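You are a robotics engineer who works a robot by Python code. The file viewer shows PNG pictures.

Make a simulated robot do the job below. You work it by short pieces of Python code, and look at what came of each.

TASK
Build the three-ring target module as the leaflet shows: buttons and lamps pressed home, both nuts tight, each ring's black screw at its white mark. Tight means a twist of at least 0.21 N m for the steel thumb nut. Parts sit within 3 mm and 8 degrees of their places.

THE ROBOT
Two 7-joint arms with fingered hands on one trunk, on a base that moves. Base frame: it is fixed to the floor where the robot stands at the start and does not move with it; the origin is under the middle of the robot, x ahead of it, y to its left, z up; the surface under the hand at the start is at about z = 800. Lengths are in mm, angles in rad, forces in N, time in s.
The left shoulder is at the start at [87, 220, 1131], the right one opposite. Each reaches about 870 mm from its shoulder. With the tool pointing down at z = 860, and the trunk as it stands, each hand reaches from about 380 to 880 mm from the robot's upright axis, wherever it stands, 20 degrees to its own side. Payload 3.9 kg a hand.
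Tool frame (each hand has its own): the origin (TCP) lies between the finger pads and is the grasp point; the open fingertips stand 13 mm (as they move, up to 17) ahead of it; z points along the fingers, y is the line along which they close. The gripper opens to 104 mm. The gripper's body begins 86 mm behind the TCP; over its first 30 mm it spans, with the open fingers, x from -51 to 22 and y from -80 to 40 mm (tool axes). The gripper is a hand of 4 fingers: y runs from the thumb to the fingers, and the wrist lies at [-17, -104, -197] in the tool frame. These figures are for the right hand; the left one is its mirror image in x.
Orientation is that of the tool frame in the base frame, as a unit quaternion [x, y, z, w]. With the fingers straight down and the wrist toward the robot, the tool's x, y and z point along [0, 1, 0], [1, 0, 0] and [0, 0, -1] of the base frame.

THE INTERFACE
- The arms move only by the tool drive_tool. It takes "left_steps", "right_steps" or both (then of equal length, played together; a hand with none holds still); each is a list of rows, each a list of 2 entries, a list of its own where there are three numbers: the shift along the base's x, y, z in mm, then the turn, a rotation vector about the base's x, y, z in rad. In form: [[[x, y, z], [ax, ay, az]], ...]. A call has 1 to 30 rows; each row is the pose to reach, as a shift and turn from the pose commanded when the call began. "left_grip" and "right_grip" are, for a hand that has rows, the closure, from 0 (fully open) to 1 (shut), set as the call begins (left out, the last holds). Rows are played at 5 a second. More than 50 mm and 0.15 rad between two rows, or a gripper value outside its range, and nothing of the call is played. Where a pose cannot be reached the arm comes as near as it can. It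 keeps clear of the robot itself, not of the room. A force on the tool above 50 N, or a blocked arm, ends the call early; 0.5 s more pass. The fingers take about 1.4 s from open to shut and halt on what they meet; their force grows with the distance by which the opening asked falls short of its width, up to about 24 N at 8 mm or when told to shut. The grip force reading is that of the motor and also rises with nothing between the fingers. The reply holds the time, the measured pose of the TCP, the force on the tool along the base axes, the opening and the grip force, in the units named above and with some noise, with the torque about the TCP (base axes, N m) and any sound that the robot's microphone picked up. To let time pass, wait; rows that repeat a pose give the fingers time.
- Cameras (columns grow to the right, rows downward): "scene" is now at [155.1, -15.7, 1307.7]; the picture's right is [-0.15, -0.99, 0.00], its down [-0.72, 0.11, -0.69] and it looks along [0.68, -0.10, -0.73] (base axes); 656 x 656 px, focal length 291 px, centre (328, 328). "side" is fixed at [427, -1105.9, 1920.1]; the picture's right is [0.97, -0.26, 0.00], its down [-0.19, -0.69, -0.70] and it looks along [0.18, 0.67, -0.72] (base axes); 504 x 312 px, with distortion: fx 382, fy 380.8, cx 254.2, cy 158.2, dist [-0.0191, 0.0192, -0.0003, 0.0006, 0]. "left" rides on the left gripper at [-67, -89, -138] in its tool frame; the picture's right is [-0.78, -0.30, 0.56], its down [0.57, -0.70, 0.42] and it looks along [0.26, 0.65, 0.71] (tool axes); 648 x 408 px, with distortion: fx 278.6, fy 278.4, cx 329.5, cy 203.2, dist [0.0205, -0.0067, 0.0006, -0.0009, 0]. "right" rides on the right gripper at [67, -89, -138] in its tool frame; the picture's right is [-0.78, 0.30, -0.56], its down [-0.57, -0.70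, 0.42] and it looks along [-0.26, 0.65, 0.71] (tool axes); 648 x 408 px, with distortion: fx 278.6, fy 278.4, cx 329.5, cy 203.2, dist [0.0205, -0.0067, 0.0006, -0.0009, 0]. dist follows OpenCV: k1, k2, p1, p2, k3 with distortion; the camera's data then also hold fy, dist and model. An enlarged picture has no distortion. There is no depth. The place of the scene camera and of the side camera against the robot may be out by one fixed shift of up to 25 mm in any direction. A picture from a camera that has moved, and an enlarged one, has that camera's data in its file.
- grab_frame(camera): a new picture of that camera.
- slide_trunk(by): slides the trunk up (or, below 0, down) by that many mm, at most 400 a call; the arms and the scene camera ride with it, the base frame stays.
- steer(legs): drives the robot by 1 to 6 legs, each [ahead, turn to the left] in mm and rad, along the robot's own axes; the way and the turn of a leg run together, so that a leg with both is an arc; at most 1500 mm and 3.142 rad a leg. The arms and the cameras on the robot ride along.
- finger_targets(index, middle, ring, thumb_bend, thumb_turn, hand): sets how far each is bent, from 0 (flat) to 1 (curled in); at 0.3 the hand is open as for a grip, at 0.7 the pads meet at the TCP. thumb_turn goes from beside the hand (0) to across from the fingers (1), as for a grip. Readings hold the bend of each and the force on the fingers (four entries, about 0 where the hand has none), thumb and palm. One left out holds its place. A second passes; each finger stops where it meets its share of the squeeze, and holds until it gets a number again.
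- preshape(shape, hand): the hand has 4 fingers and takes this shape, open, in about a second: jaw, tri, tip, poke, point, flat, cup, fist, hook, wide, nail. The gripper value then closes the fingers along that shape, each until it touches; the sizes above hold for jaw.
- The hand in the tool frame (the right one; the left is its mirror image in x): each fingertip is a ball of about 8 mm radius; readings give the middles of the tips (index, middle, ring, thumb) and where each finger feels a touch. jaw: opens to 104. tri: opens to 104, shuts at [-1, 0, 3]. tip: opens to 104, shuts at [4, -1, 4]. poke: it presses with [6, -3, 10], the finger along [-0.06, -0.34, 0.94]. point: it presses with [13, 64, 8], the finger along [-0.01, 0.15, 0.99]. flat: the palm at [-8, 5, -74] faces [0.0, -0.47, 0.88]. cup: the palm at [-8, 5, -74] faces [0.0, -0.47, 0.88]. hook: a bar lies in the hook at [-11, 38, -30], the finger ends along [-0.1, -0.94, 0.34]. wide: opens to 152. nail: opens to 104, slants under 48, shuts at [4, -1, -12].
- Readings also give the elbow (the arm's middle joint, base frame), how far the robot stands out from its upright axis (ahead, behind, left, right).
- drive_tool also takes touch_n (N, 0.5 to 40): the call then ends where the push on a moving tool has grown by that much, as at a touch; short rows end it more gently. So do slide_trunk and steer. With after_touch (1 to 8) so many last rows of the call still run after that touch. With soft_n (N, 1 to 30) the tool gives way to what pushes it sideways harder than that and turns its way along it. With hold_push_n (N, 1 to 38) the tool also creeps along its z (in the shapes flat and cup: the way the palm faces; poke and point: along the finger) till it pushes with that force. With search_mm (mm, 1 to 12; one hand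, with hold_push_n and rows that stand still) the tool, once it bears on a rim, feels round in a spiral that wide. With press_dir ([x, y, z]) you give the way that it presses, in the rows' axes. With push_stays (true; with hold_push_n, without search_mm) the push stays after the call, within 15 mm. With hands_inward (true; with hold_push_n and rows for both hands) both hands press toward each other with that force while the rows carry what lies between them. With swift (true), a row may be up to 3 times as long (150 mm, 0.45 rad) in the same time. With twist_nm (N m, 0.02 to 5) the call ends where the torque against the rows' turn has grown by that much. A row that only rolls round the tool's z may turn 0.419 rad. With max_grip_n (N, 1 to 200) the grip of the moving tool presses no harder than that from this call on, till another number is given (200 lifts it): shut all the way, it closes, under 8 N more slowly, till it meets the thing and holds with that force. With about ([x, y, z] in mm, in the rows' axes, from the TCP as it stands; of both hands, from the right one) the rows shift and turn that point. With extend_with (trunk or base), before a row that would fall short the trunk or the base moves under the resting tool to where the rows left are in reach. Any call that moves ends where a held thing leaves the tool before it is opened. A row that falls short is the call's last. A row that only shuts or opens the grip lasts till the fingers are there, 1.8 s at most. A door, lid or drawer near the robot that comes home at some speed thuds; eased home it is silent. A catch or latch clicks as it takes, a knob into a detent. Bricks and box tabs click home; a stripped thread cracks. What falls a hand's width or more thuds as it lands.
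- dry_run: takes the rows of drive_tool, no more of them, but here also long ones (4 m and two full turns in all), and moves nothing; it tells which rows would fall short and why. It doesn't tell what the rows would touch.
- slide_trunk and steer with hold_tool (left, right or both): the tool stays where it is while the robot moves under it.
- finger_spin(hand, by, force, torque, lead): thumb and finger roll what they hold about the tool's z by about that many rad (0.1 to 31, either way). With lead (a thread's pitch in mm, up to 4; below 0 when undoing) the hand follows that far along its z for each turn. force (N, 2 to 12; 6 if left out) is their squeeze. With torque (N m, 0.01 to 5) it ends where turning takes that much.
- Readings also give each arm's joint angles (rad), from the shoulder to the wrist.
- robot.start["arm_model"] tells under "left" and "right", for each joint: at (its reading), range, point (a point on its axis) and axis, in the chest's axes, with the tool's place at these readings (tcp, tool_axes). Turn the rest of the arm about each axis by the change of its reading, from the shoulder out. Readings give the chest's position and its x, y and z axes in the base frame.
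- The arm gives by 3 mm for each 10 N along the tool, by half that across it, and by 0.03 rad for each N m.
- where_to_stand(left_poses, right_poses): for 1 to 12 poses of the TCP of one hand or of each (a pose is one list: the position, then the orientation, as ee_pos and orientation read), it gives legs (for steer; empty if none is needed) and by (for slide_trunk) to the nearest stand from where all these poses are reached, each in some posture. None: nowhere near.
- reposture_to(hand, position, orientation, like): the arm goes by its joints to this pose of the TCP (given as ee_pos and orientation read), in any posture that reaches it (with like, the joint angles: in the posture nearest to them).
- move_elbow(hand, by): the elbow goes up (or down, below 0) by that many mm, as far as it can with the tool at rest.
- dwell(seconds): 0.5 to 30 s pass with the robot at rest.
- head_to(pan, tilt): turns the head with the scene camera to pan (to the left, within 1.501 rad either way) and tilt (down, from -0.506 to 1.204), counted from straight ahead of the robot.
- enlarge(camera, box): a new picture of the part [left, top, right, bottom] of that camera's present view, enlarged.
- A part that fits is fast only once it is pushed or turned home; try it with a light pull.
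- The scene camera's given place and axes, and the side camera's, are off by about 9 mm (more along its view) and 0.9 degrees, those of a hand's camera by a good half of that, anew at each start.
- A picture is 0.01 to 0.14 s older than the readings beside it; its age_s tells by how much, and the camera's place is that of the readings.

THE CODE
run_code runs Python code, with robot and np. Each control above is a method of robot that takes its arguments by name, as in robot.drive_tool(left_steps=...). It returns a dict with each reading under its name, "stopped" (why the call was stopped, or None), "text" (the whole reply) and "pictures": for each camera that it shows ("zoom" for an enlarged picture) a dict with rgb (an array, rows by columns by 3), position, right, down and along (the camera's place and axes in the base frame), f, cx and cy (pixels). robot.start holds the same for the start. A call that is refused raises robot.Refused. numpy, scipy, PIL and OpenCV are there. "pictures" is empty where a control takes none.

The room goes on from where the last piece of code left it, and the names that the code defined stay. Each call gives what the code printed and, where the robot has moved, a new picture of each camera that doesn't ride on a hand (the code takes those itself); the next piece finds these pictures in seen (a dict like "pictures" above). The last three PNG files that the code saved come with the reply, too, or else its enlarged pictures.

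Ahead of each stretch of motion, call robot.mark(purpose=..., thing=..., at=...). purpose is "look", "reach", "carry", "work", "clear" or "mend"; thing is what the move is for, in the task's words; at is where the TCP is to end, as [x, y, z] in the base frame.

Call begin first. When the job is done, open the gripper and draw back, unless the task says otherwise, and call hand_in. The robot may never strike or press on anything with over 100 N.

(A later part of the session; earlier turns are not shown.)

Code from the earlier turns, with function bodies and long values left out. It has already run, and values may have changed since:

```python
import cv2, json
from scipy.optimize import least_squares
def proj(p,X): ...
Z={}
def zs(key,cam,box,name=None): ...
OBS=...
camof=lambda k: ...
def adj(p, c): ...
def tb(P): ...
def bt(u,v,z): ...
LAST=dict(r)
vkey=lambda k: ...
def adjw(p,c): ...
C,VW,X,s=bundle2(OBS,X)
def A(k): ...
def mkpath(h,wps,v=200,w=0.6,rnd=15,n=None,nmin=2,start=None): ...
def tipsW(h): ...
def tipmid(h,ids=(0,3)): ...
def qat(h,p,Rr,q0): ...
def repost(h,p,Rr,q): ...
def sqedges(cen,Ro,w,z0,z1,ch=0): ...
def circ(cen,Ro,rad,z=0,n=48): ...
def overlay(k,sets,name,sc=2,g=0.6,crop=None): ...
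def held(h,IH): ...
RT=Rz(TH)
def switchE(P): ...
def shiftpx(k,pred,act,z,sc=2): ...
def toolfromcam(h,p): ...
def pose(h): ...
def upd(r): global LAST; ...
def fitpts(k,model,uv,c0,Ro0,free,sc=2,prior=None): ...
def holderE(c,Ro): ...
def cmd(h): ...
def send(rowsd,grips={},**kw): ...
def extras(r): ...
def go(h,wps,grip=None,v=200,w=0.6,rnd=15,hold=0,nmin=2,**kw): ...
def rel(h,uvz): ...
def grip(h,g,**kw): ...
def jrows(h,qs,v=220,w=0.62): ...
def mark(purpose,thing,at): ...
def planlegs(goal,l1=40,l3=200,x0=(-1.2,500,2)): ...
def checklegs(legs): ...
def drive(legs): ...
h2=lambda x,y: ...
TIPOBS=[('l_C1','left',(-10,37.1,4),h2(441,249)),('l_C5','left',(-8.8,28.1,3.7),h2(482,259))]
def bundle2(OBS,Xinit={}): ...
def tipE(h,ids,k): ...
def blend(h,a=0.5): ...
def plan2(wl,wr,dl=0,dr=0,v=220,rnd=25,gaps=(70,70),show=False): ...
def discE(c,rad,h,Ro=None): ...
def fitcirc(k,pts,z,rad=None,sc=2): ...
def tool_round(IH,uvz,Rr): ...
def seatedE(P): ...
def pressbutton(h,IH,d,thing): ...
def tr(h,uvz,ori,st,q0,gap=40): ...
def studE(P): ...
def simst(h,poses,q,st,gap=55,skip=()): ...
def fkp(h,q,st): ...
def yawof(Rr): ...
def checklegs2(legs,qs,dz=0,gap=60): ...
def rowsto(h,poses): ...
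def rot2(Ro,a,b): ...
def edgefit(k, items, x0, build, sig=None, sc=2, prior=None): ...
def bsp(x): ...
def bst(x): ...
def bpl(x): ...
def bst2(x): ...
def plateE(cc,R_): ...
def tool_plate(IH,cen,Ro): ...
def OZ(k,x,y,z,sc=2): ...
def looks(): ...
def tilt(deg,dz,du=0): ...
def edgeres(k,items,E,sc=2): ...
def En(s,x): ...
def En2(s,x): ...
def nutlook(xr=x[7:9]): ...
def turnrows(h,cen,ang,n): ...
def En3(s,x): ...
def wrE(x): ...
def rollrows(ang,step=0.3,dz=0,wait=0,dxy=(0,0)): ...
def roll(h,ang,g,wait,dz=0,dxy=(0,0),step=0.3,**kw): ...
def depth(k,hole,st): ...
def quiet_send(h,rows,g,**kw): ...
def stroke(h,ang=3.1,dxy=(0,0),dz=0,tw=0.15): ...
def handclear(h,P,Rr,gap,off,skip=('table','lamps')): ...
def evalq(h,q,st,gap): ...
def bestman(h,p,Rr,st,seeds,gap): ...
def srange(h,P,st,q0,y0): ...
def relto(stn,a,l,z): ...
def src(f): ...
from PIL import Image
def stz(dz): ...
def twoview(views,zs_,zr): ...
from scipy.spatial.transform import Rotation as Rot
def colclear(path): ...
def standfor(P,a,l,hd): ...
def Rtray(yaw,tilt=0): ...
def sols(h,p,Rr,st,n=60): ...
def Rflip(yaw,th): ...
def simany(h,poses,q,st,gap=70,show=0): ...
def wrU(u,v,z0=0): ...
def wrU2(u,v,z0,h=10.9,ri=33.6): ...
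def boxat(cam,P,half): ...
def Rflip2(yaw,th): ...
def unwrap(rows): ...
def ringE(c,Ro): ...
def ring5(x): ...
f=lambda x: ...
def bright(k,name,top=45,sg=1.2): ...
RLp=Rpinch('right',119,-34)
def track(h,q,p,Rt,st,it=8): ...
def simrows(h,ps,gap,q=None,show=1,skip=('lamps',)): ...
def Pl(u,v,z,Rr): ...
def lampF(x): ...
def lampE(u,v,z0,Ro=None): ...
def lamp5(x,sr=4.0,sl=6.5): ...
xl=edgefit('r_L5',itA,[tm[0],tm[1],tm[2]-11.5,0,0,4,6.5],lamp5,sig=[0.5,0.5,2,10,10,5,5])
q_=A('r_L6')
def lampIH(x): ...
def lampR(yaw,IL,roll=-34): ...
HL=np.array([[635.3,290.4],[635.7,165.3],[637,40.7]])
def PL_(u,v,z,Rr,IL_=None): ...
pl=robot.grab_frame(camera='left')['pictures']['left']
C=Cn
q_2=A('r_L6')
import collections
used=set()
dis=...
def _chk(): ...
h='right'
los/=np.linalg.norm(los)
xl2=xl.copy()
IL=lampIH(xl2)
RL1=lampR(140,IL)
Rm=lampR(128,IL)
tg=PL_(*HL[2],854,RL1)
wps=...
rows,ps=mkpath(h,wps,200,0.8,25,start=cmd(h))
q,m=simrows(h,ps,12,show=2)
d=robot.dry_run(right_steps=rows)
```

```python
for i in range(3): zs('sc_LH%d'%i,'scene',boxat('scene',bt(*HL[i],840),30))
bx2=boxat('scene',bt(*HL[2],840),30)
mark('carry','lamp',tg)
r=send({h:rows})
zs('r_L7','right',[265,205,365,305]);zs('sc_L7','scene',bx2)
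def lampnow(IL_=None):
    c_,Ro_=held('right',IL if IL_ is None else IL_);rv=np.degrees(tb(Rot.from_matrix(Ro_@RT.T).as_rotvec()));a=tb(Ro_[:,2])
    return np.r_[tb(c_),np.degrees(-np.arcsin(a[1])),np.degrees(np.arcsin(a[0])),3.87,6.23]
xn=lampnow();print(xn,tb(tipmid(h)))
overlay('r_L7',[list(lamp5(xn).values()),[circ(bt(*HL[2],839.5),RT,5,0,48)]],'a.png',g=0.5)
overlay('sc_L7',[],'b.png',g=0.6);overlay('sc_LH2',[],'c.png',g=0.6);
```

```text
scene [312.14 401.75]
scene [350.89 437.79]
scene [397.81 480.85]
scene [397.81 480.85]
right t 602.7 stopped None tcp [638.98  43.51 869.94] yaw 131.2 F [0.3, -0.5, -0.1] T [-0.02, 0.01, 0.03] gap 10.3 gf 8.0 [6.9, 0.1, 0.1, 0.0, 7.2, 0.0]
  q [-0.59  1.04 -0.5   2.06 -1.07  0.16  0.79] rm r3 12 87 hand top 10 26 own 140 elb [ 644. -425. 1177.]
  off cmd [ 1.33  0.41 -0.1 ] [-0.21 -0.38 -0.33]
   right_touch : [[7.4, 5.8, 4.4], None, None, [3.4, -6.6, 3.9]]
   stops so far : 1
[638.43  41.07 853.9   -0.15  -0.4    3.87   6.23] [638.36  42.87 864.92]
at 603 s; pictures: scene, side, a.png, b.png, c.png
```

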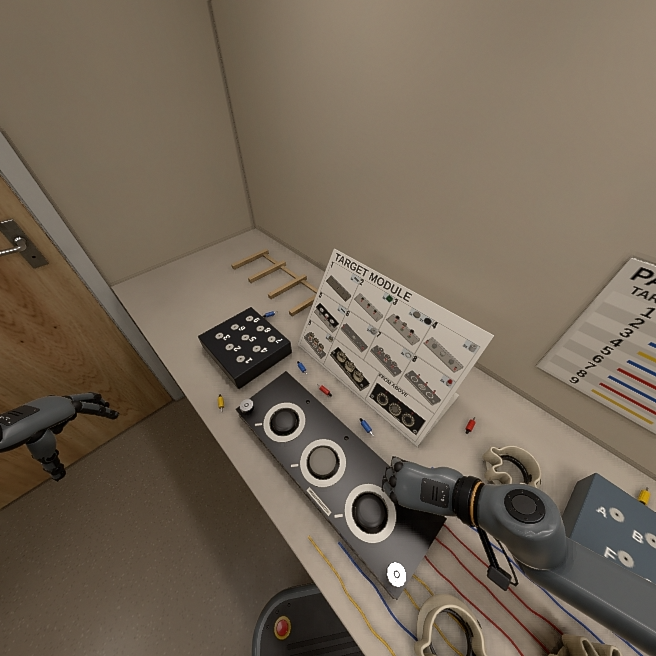

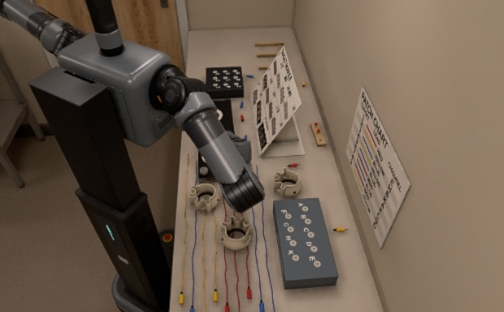

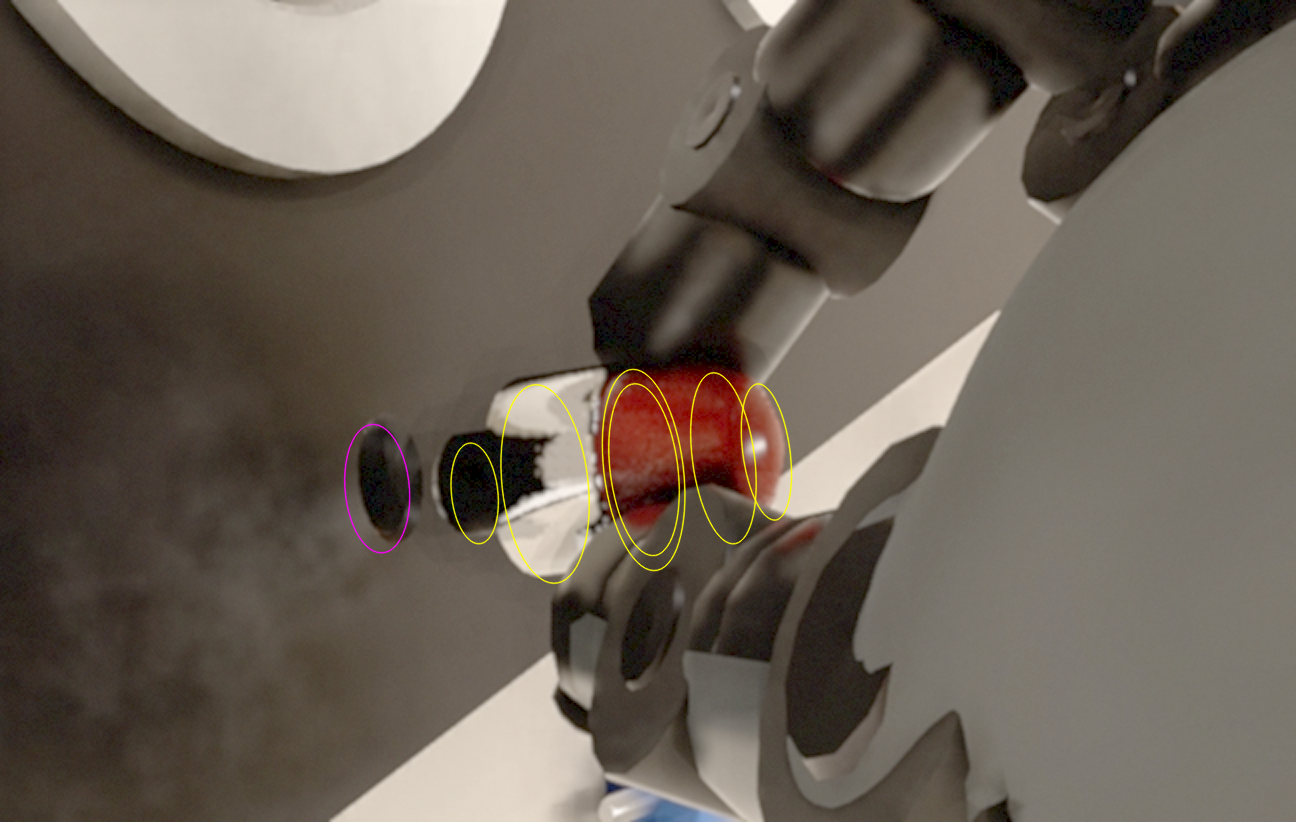

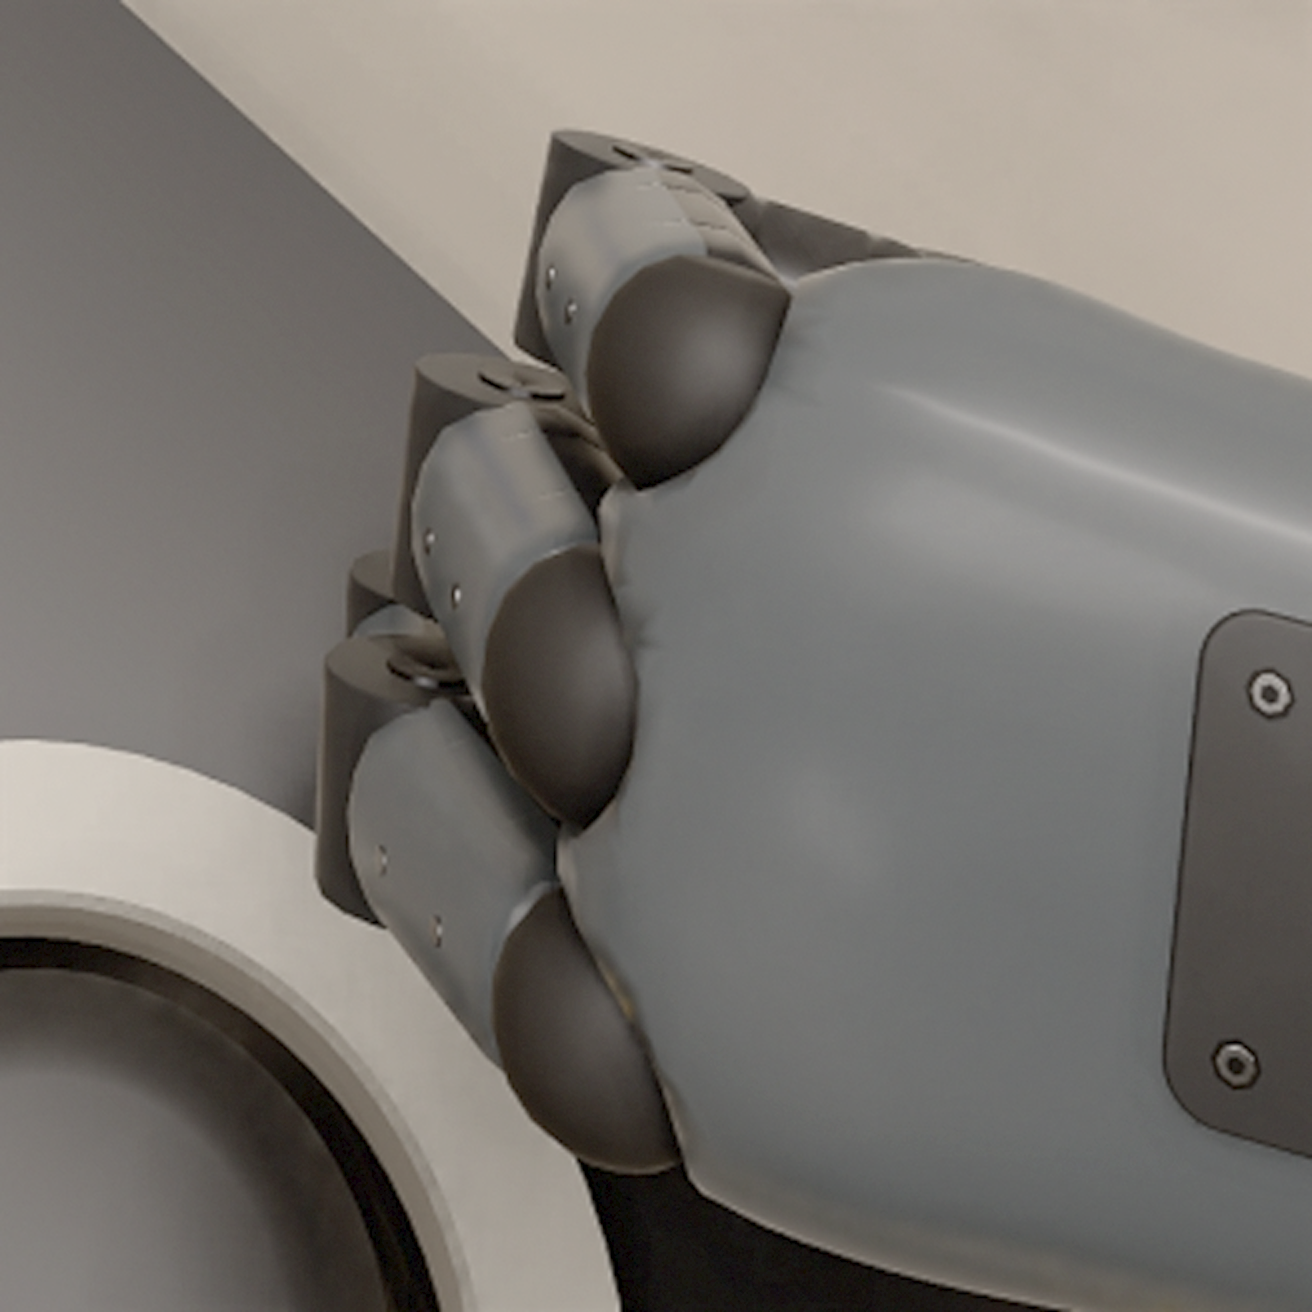

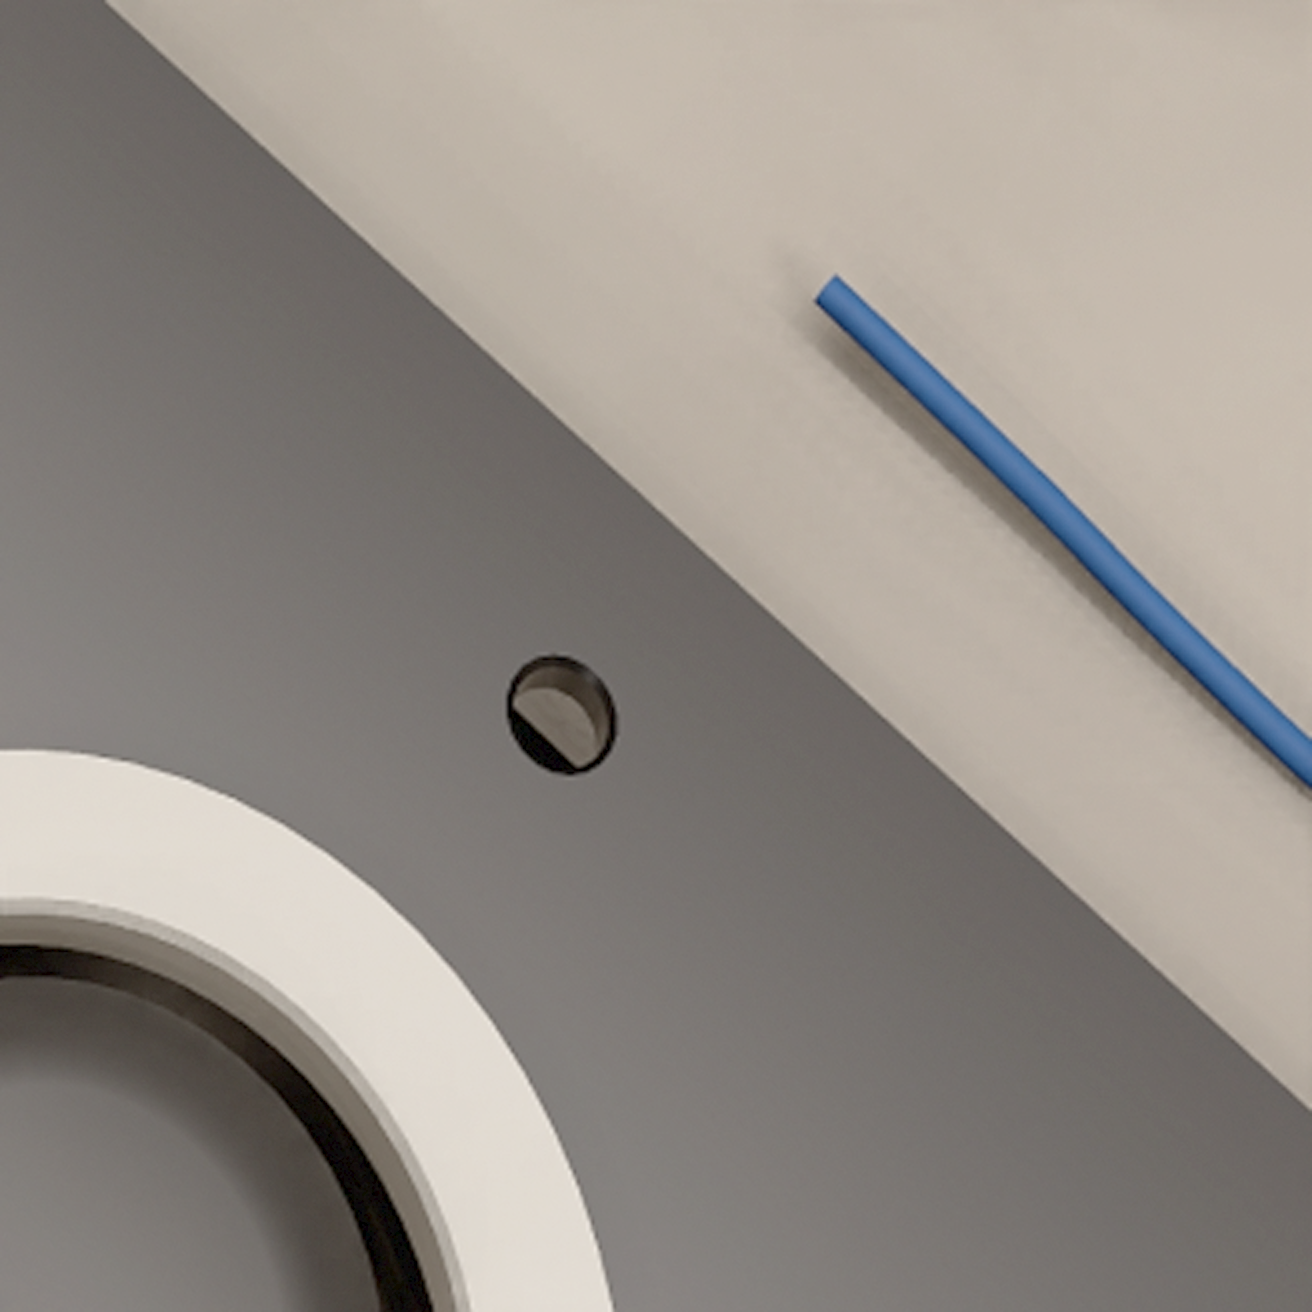

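```python
zs('r_L8','right',[275,238,340,280])
print(Z['r_L8']['rgb'].shape,Z['r_L8']['f'])
overlay('r_L8',[],'a.png',g=0.45)
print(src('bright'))
im=cv2.resize(Z['r_L8']['rgb'],None,fx=2,fy=2,interpolation=cv2.INTER_CUBIC).astype(float)
Image.fromarray(np.clip(im*4.0,0,255).astype(np.uint8)).save('b.png')
```

```text
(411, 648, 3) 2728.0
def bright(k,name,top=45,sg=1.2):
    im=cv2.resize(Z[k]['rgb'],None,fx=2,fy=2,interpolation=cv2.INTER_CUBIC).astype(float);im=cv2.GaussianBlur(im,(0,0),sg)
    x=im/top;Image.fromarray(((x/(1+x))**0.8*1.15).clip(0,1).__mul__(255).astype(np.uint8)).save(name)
at 603 s; pictures: a.png, b.png
```

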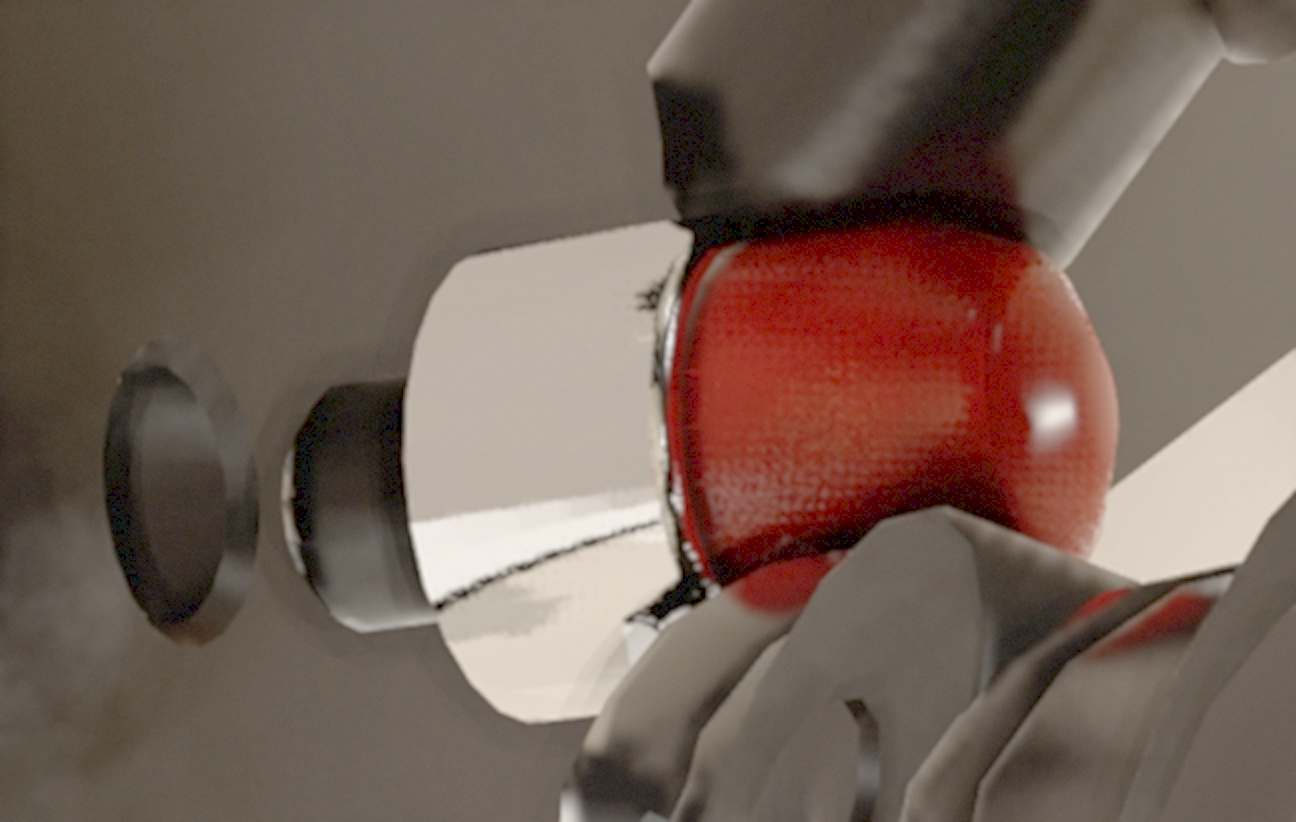

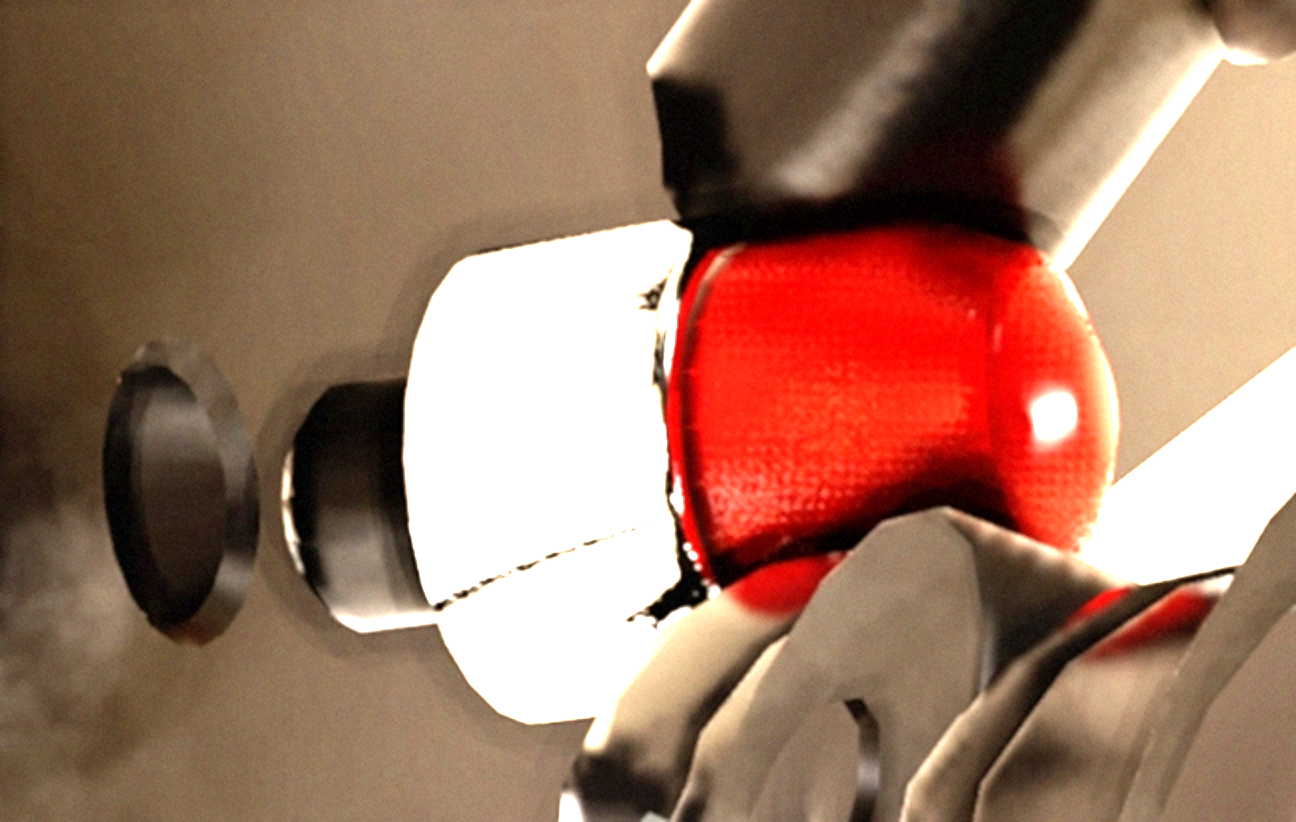

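```python
k='r_L8'
hp=[(155,340),(190,350),(225,390),(250,450),(258,510),(248,590),(225,630),(195,644),(160,630),(125,580),(108,520),(105,470),(112,400),(128,362)]
xh=edgefit(k,[('h',hp)],[637,40.7,5],lambda x:dict(h=circ(bt(x[0],x[1],839.5),RT,x[2],0,64)));print('hole',xh)
xi=edgefit(k,[('h',[(160,366),(190,390),(215,440),(226,500),(220,570),(195,618)])],[4.3,0.7],lambda x:dict(h=circ(bt(xh[0],xh[1],839.5),RT,x[0],-x[1],64)));print('inner',xi)
def lampS(x,k):
    E=lamp5(x);Ro_=Rot.from_rotvec(bt(*np.radians([x[3],x[4],0]))).as_matrix()@RT;c_=bt(*x[:3]);ax=Ro_[:,2]
    n=np.cross(ax,c_-np.array(A(k)['position']));n/=np.linalg.norm(n)
    for s,nm in((1,'p'),(-1,'m')):
        E['b'+nm]=np.array([c_+s*7.55*n-2*ax,c_+s*7.55*n+11*ax]);E['s'+nm]=np.array([c_+s*x[5]*n-8*ax,c_+s*x[5]*n+3*ax])
    return E
E0=lampS(xn,k);print({n:((proj(A(k),E0[n])+.5)*2).round() for n in('bp','bm')})
it8=[('b0',[(465,258),(432,298),(410,360),(403,440),(410,520),(435,610),(475,685),(525,723)]),('s',[(330,387),(300,430),(293,480),(300,550),(325,605),(358,632)]),('d2',[(1060,272),(1100,340),(1119,430),(1112,500),(1090,552)])]
up_,dn_=('p','m') if proj(A(k),E0['bp'])[0,1]<proj(A(k),E0['bm'])[0,1] else ('m','p')
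it8+=[('b'+up_,[(480,254),(570,238),(665,221)]),('b'+dn_,[(540,723),(590,718)]),('s'+up_,[(340,385),(400,378)]),('s'+dn_,[(365,632),(435,623)])]
x8=edgefit(k,it8,xn,lambda x:lampS(x,k),sig=[9,9,9,5,5,1,1]);print('lamp',x8)
overlay(k,[list(lampS(x8,k).values()),[circ(bt(xh[0],xh[1],839.5),RT,xh[2],0,64)]],'a.png',g=0.5)
cam=tb(np.array(A(k)['position']));l_=x8[:3]-cam;print(cam,l_,np.linalg.norm(l_));l_/=np.linalg.norm(l_)
print([tb(t) for t in tipsW(h)[[0,3]]],tb(tipmid(h)))
p_,R_=pose(h);print('touch',[tb(p_+R_@np.array(t)) for t in LAST['right_touch'] if t is not None])
```

```text
rms px 2.28
hole [636.81  42.98   5.06]
rms px 1.50
inner [4.37 0.81]
{'bp': array([[470., 277.],
       [832., 219.]]), 'bm': array([[525., 746.],
       [893., 699.]])}
rms px 2.04
lamp [637.31  38.69 854.46   4.19  -1.22   3.96   6.45]
[ 608.23 -119.91  933.65] [ 29.08 158.59 -79.19] 179.63732401916016
[array([628.01,  49.69, 864.6 ]), array([648.71,  36.06, 865.25])] [638.36  42.87 864.92]
touch [array([631.35,  46.38, 863.52]), array([642.02,  38.9 , 863.64])]
at 603 s; pictures: a.png
```

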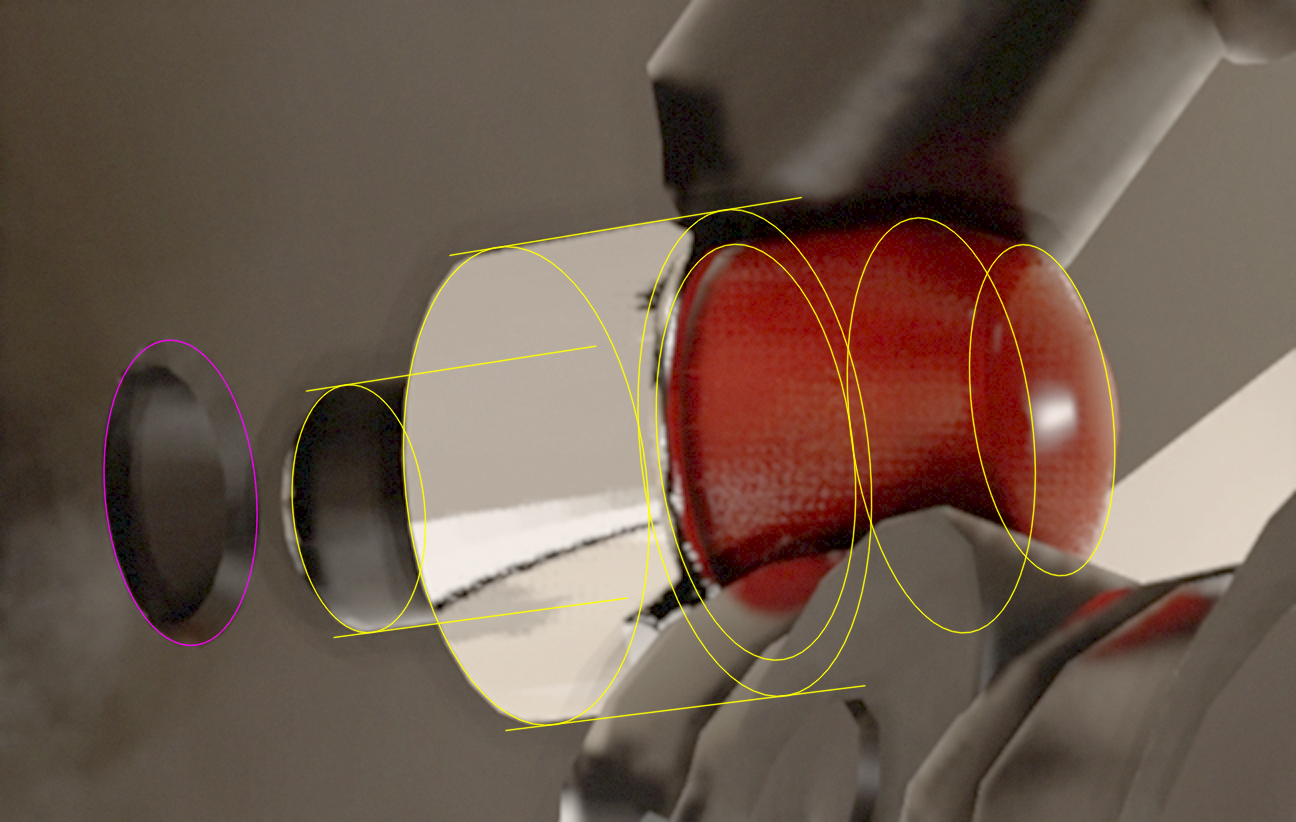

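```python
def stemE(x): 
    Ro_=Rot.from_rotvec(bt(*np.radians([x[3],x[4],0]))).as_matrix()@RT;return tb(bt(*x[:3])-Ro_[:,2]*x[6])
sb=stemE(x8);lv=sb-cam;sb2=cam+lv*1.025;print(sb,sb2)
dl=np.r_[xh[:2]-sb2[:2],0];print(dl)
dl+=np.r_[lv[:2]/np.linalg.norm(lv[:2])*-0.6,0]
blend(h,0.5);p0_,R0_=cmd(h)
mark('carry','lamp',p0_+bt(*dl)+[0,0,-12.5])
d_=bt(*dl)
rows=[[list(d_*a+[0,0,-z]),[0,0,0]] for a,z in((0.6,1.5),(1,3.5),(1,5),(1,6.2),(1,7.2),(1,8.2),(1,9.2),(1,10.2))]
r=send({h:rows},touch_n=1.5)
zs('r_L9','right',[275,238,340,280]);overlay('r_L9',[],'a.png',g=0.45);
```

```text
[637.45  39.16 848.02] [638.18  43.13 845.88]
[-1.37 -0.15  0.  ]
right t 604.5 stopped stopped in row 7 (right hand): the force on the tool changed by as much as was asked; the commanded pose now lies on the row's line, as far along as the tool got tcp [637.48  41.   862.84] yaw 131.2 F [0.2, 0.3, 0.7] T [-0.03, -0.03, 0.03] gap 10.3 gf 8.0 [7.1, 0.1, 0.0, 0.1, 7.5, 0.0]
  q [-0.59  1.02 -0.5   2.04 -1.07  0.17  0.77] rm r1 12 81 hand top 10 20 own 141 elb [ 639. -425. 1172.]
   right_touch : [[7.5, 6.3, 4.7], None, None, [3.1, -7.1, 4.5]]
   stops so far : 1
at 604 s; pictures: scene, side, a.png
```

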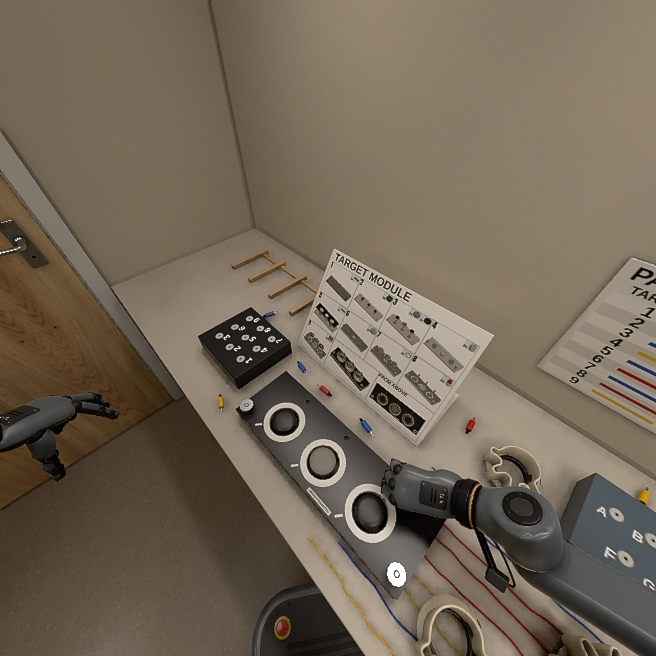

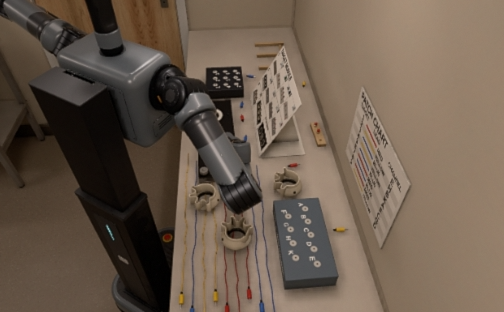

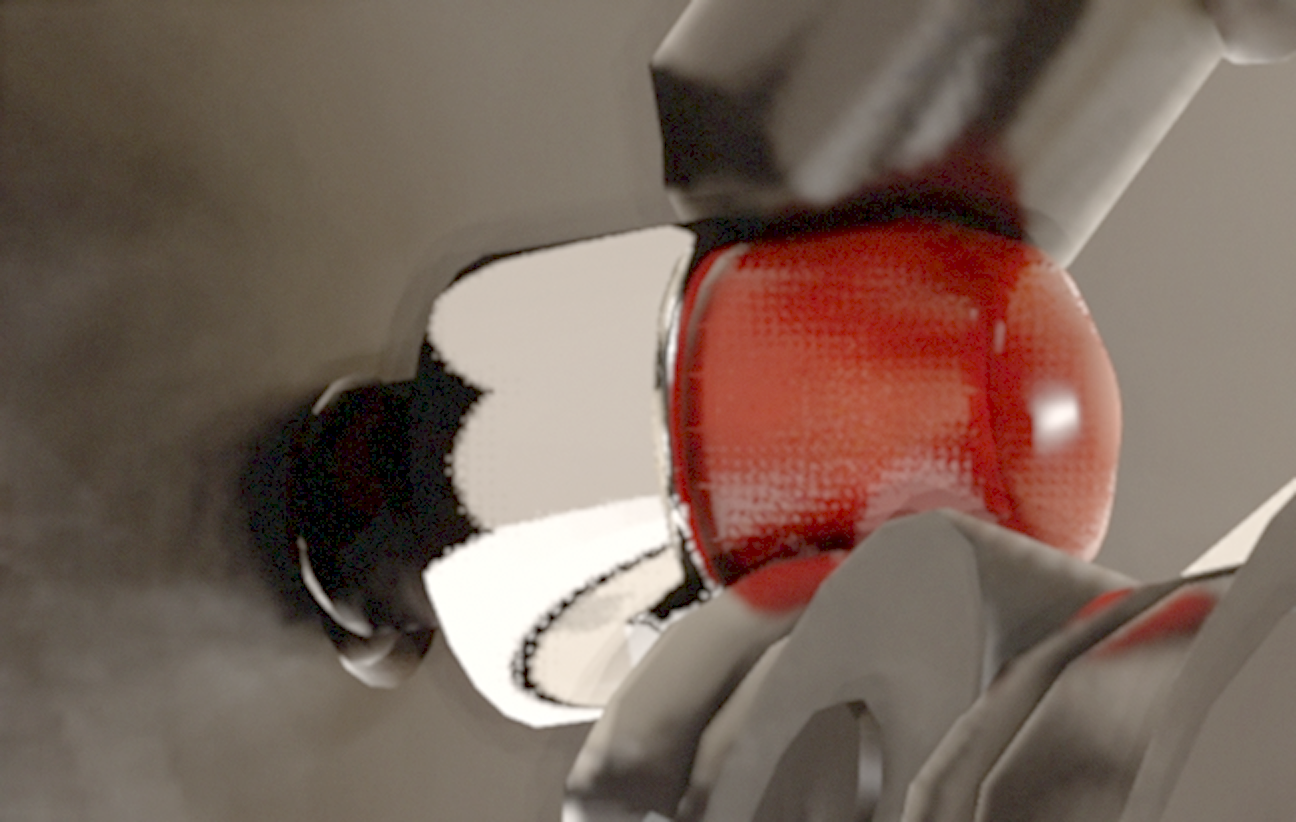

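```python
k='r_L9'
bright(k,'b.png',top=14,sg=2)
print(tb(np.array(A(k)['position'])))
it9=[('b0',[(468,262),(435,300),(437,610),(478,690),(530,727)]),('d2',[(1062,272),(1102,340),(1121,430),(1114,500),(1093,555)]),('b'+up_,[(490,255),(570,240),(668,224)]),('b'+dn_,[(545,727),(595,721)]),('s'+up_,[(380,382),(410,379)]),('s'+dn_,[(378,635),(430,628)])]
x0=x8+np.r_[-1.5,-2.5,-7,0,0,0,0]
x9=edgefit(k,it9,x0,lambda x:lampS(x,k),sig=[9,9,9,.3,2,.01,.01]);print('lamp',x9)
sb=stemE(x9);cam=tb(np.array(A(k)['position']));print('stem',sb)
for z in (839.5,839,838.6): print(z,cam+(sb-cam)*(z-cam[2])/(sb[2]-cam[2]),(z-cam[2])/(sb[2]-cam[2]))
overlay(k,[[lampS(x9,k)[n] for n in('s','b0')],[circ(bt(xh[0],xh[1],839.5),RT,xh[2],0,64)]],'a.png',g=0.35)
print(OZ(k,385,688,839.5),OZ(k,352,377,839.5))
```

```text
[ 606.79 -122.35  926.75]
rms px 1.84
lamp [635.9   36.1  847.47   4.27  -1.29   3.96   6.45]
stem [636.05  36.58 841.04]
839.5 [636.57  39.43 839.5 ] 1.0179383213944126
839 [636.74  40.36 839.  ] 1.0237718492556416
838.6 [636.88  41.1  838.6 ] 1.0284386715446243
[642.27  38.66 839.5 ] [632.3   40.49 839.5 ]
at 604 s; pictures: b.png, a.png
```

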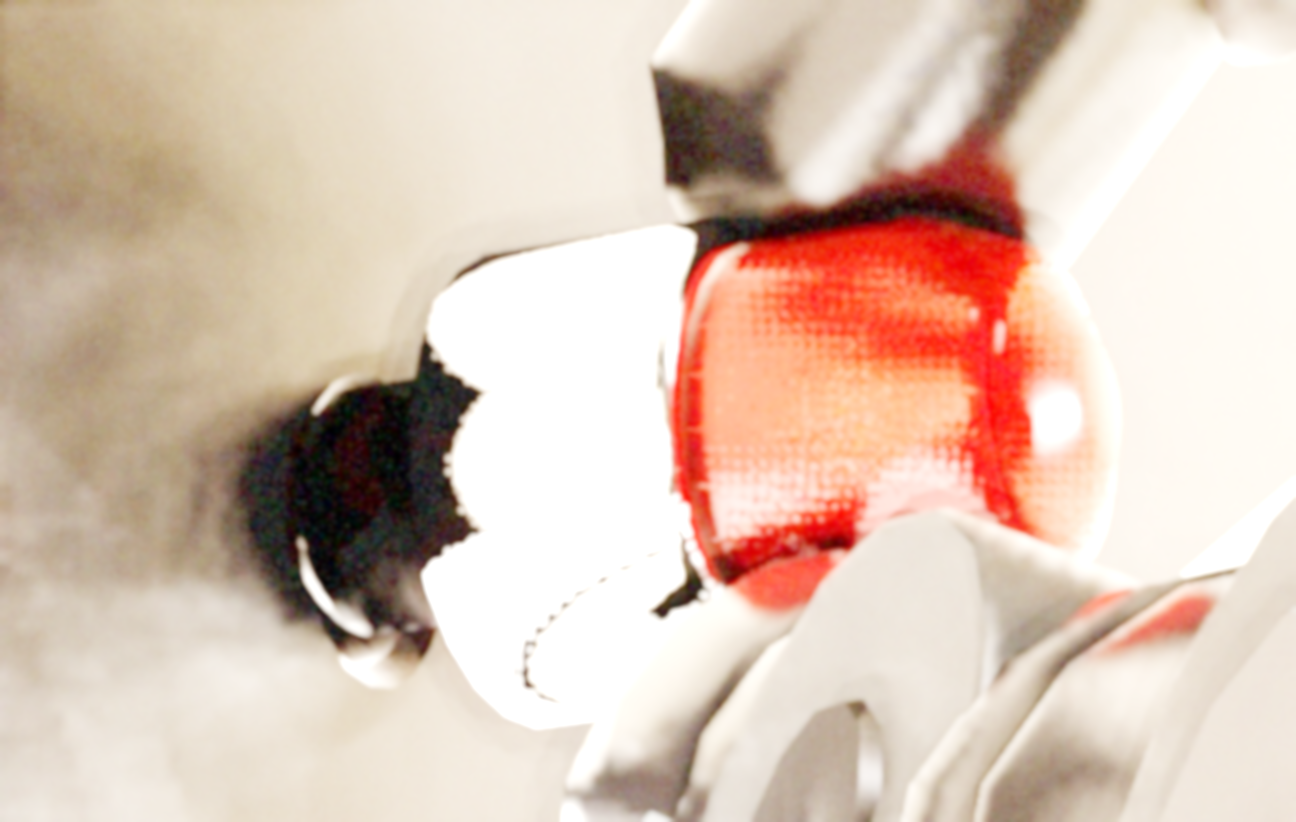

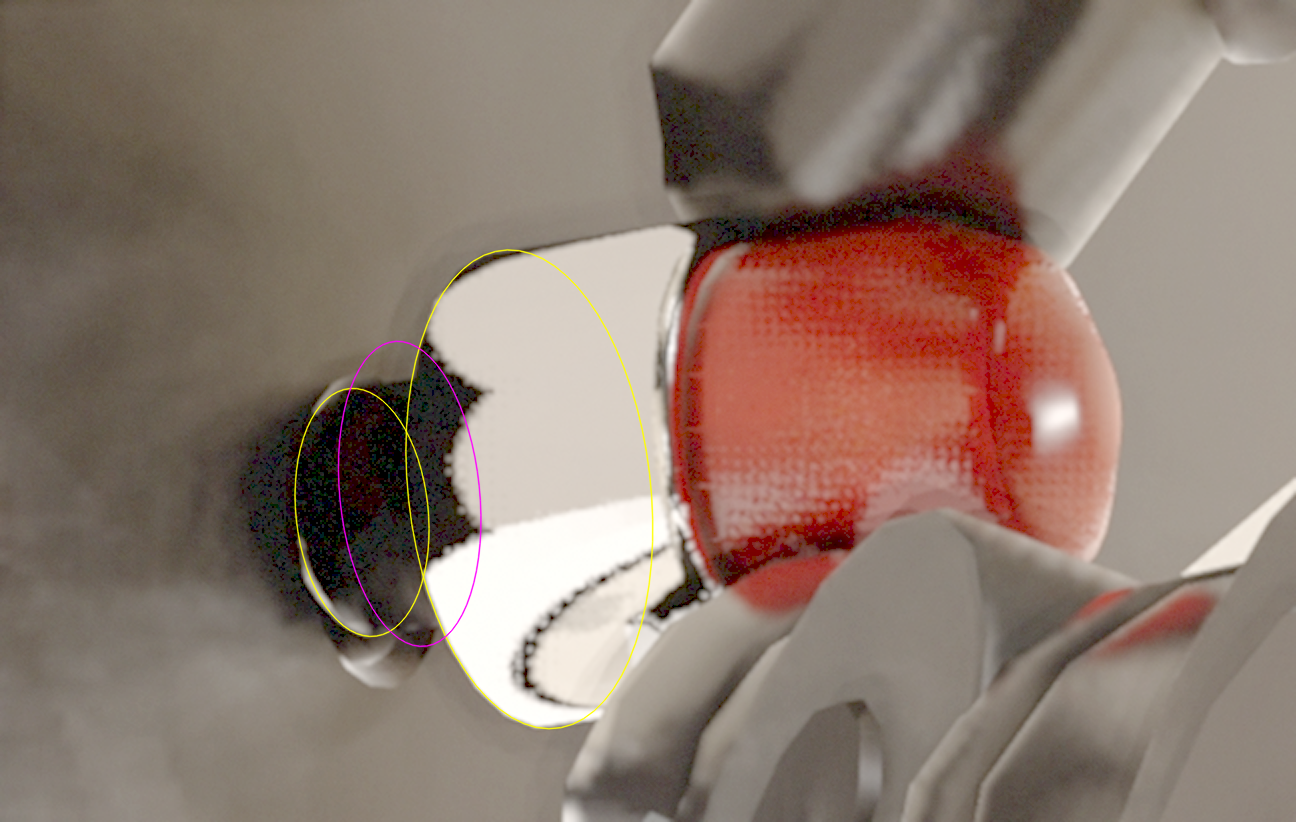

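```python
p0_,R0_=cmd(h)
mark('work','lamp',p0_+[0,0,-7])
d_=bt(0.65,-0.4,0)
rows=[[list(d_*a+[0,0,-z]),[0,0,0]] for a,z in((1,0.3),(1,1.5),(1,3),(1,4.5),(1,6),(1,7.5),(1,8.5))]
r=send({h:rows},touch_n=6)
zs('r_L10','right',[275,238,340,280]);overlay('r_L10',[],'a.png',g=0.45);print([tb(t) for t in tipsW(h)[[0,3]]])
```

```text
right t 606.7 stopped stopped in row 7 (right hand): the force on the tool changed by as much as was asked; the commanded pose now lies on the row's line, as far along as the tool got tcp [636.88  41.94 856.83] yaw 131.2 F [1.1, 0.7, 2.8] T [-0.02, 0.0, 0.01] gap 10.7 gf 8.0 [7.5, 0.0, 0.1, 0.0, 7.9, 0.0]
  q [-0.58  0.99 -0.5   2.02 -1.07  0.18  0.76] rm r1 12 77 hand top 10 14 own 144 elb [ 635. -424. 1166.]
   right_touch : [[7.5, 5.3, 4.7], None, None, [1.5, -6.7, 3.7]]
   heard : snap
   stops so far : 1
[array([625.91,  48.11, 851.5 ]), array([645.08,  33.63, 853.39])]
at 607 s; pictures: scene, side, a.png
```

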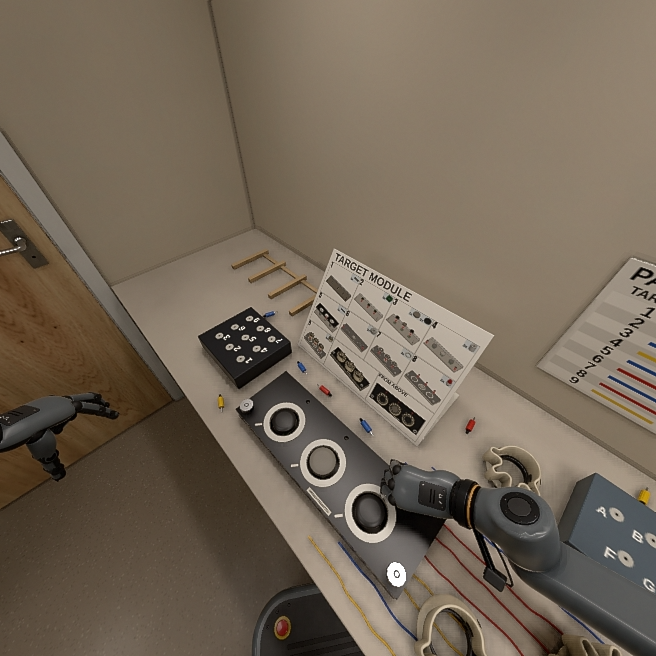

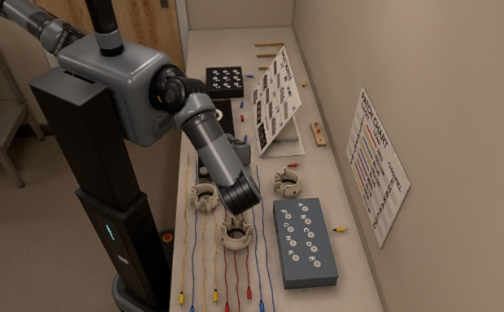

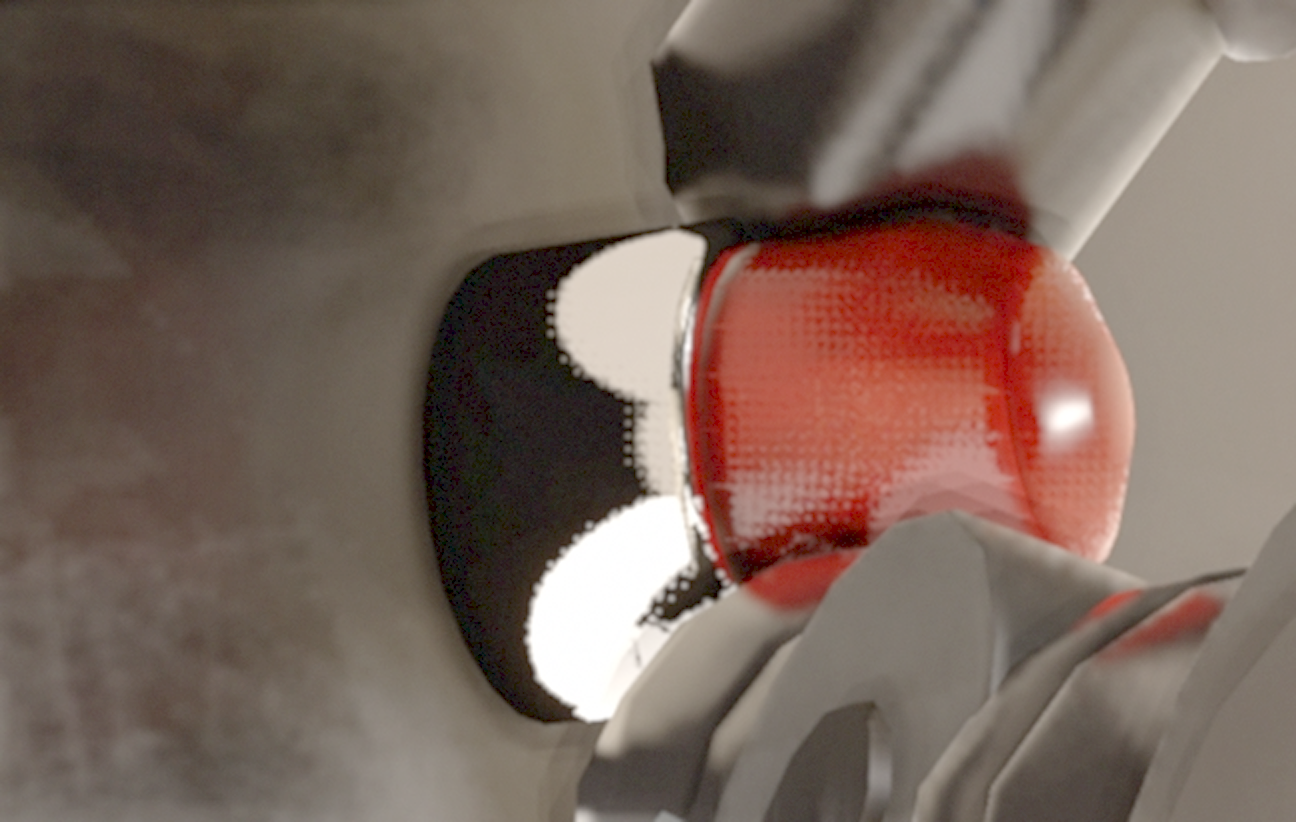

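```python
k='r_L10'
it=[('b0',[(485,262),(450,297),(430,360),(423,440),(430,520),(455,610),(495,685),(540,720)]),('d2',[(1075,268),(1115,340),(1135,430),(1128,500),(1107,555)]),('b'+up_,[(510,253),(590,240),(675,228)]),('b'+dn_,[(560,722),(598,719)])]
x10=edgefit(k,it,x9+np.r_[0,0,-6,0,0,0,0],lambda x:lampS(x,k),sig=[9,9,9,5,2,.01,.01]);print('lamp',x10)
cam=tb(np.array(A(k)['position']));print(cam,cam+(x10[:3]-cam)*1.0215, OZ(k,423,440,839.5))
zs('r_L11','right',[235,190,365,320]);overlay('r_L11',[],'a.png',g=0.45)
zs('sd_L11','side',boxat('side',bt(*HL[2],850),20));overlay('sd_L11',[],'b.png',g=0.6);
```

```text
rms px 2.29
lamp [635.49  38.06 841.57   4.52  -1.28   3.96   6.45]
[ 606.14 -121.44  920.65] [636.13  41.49 839.87] [632.81  34.01 839.5 ]
side [232.96 152.94]
at 607 s; pictures: a.png, b.png
```

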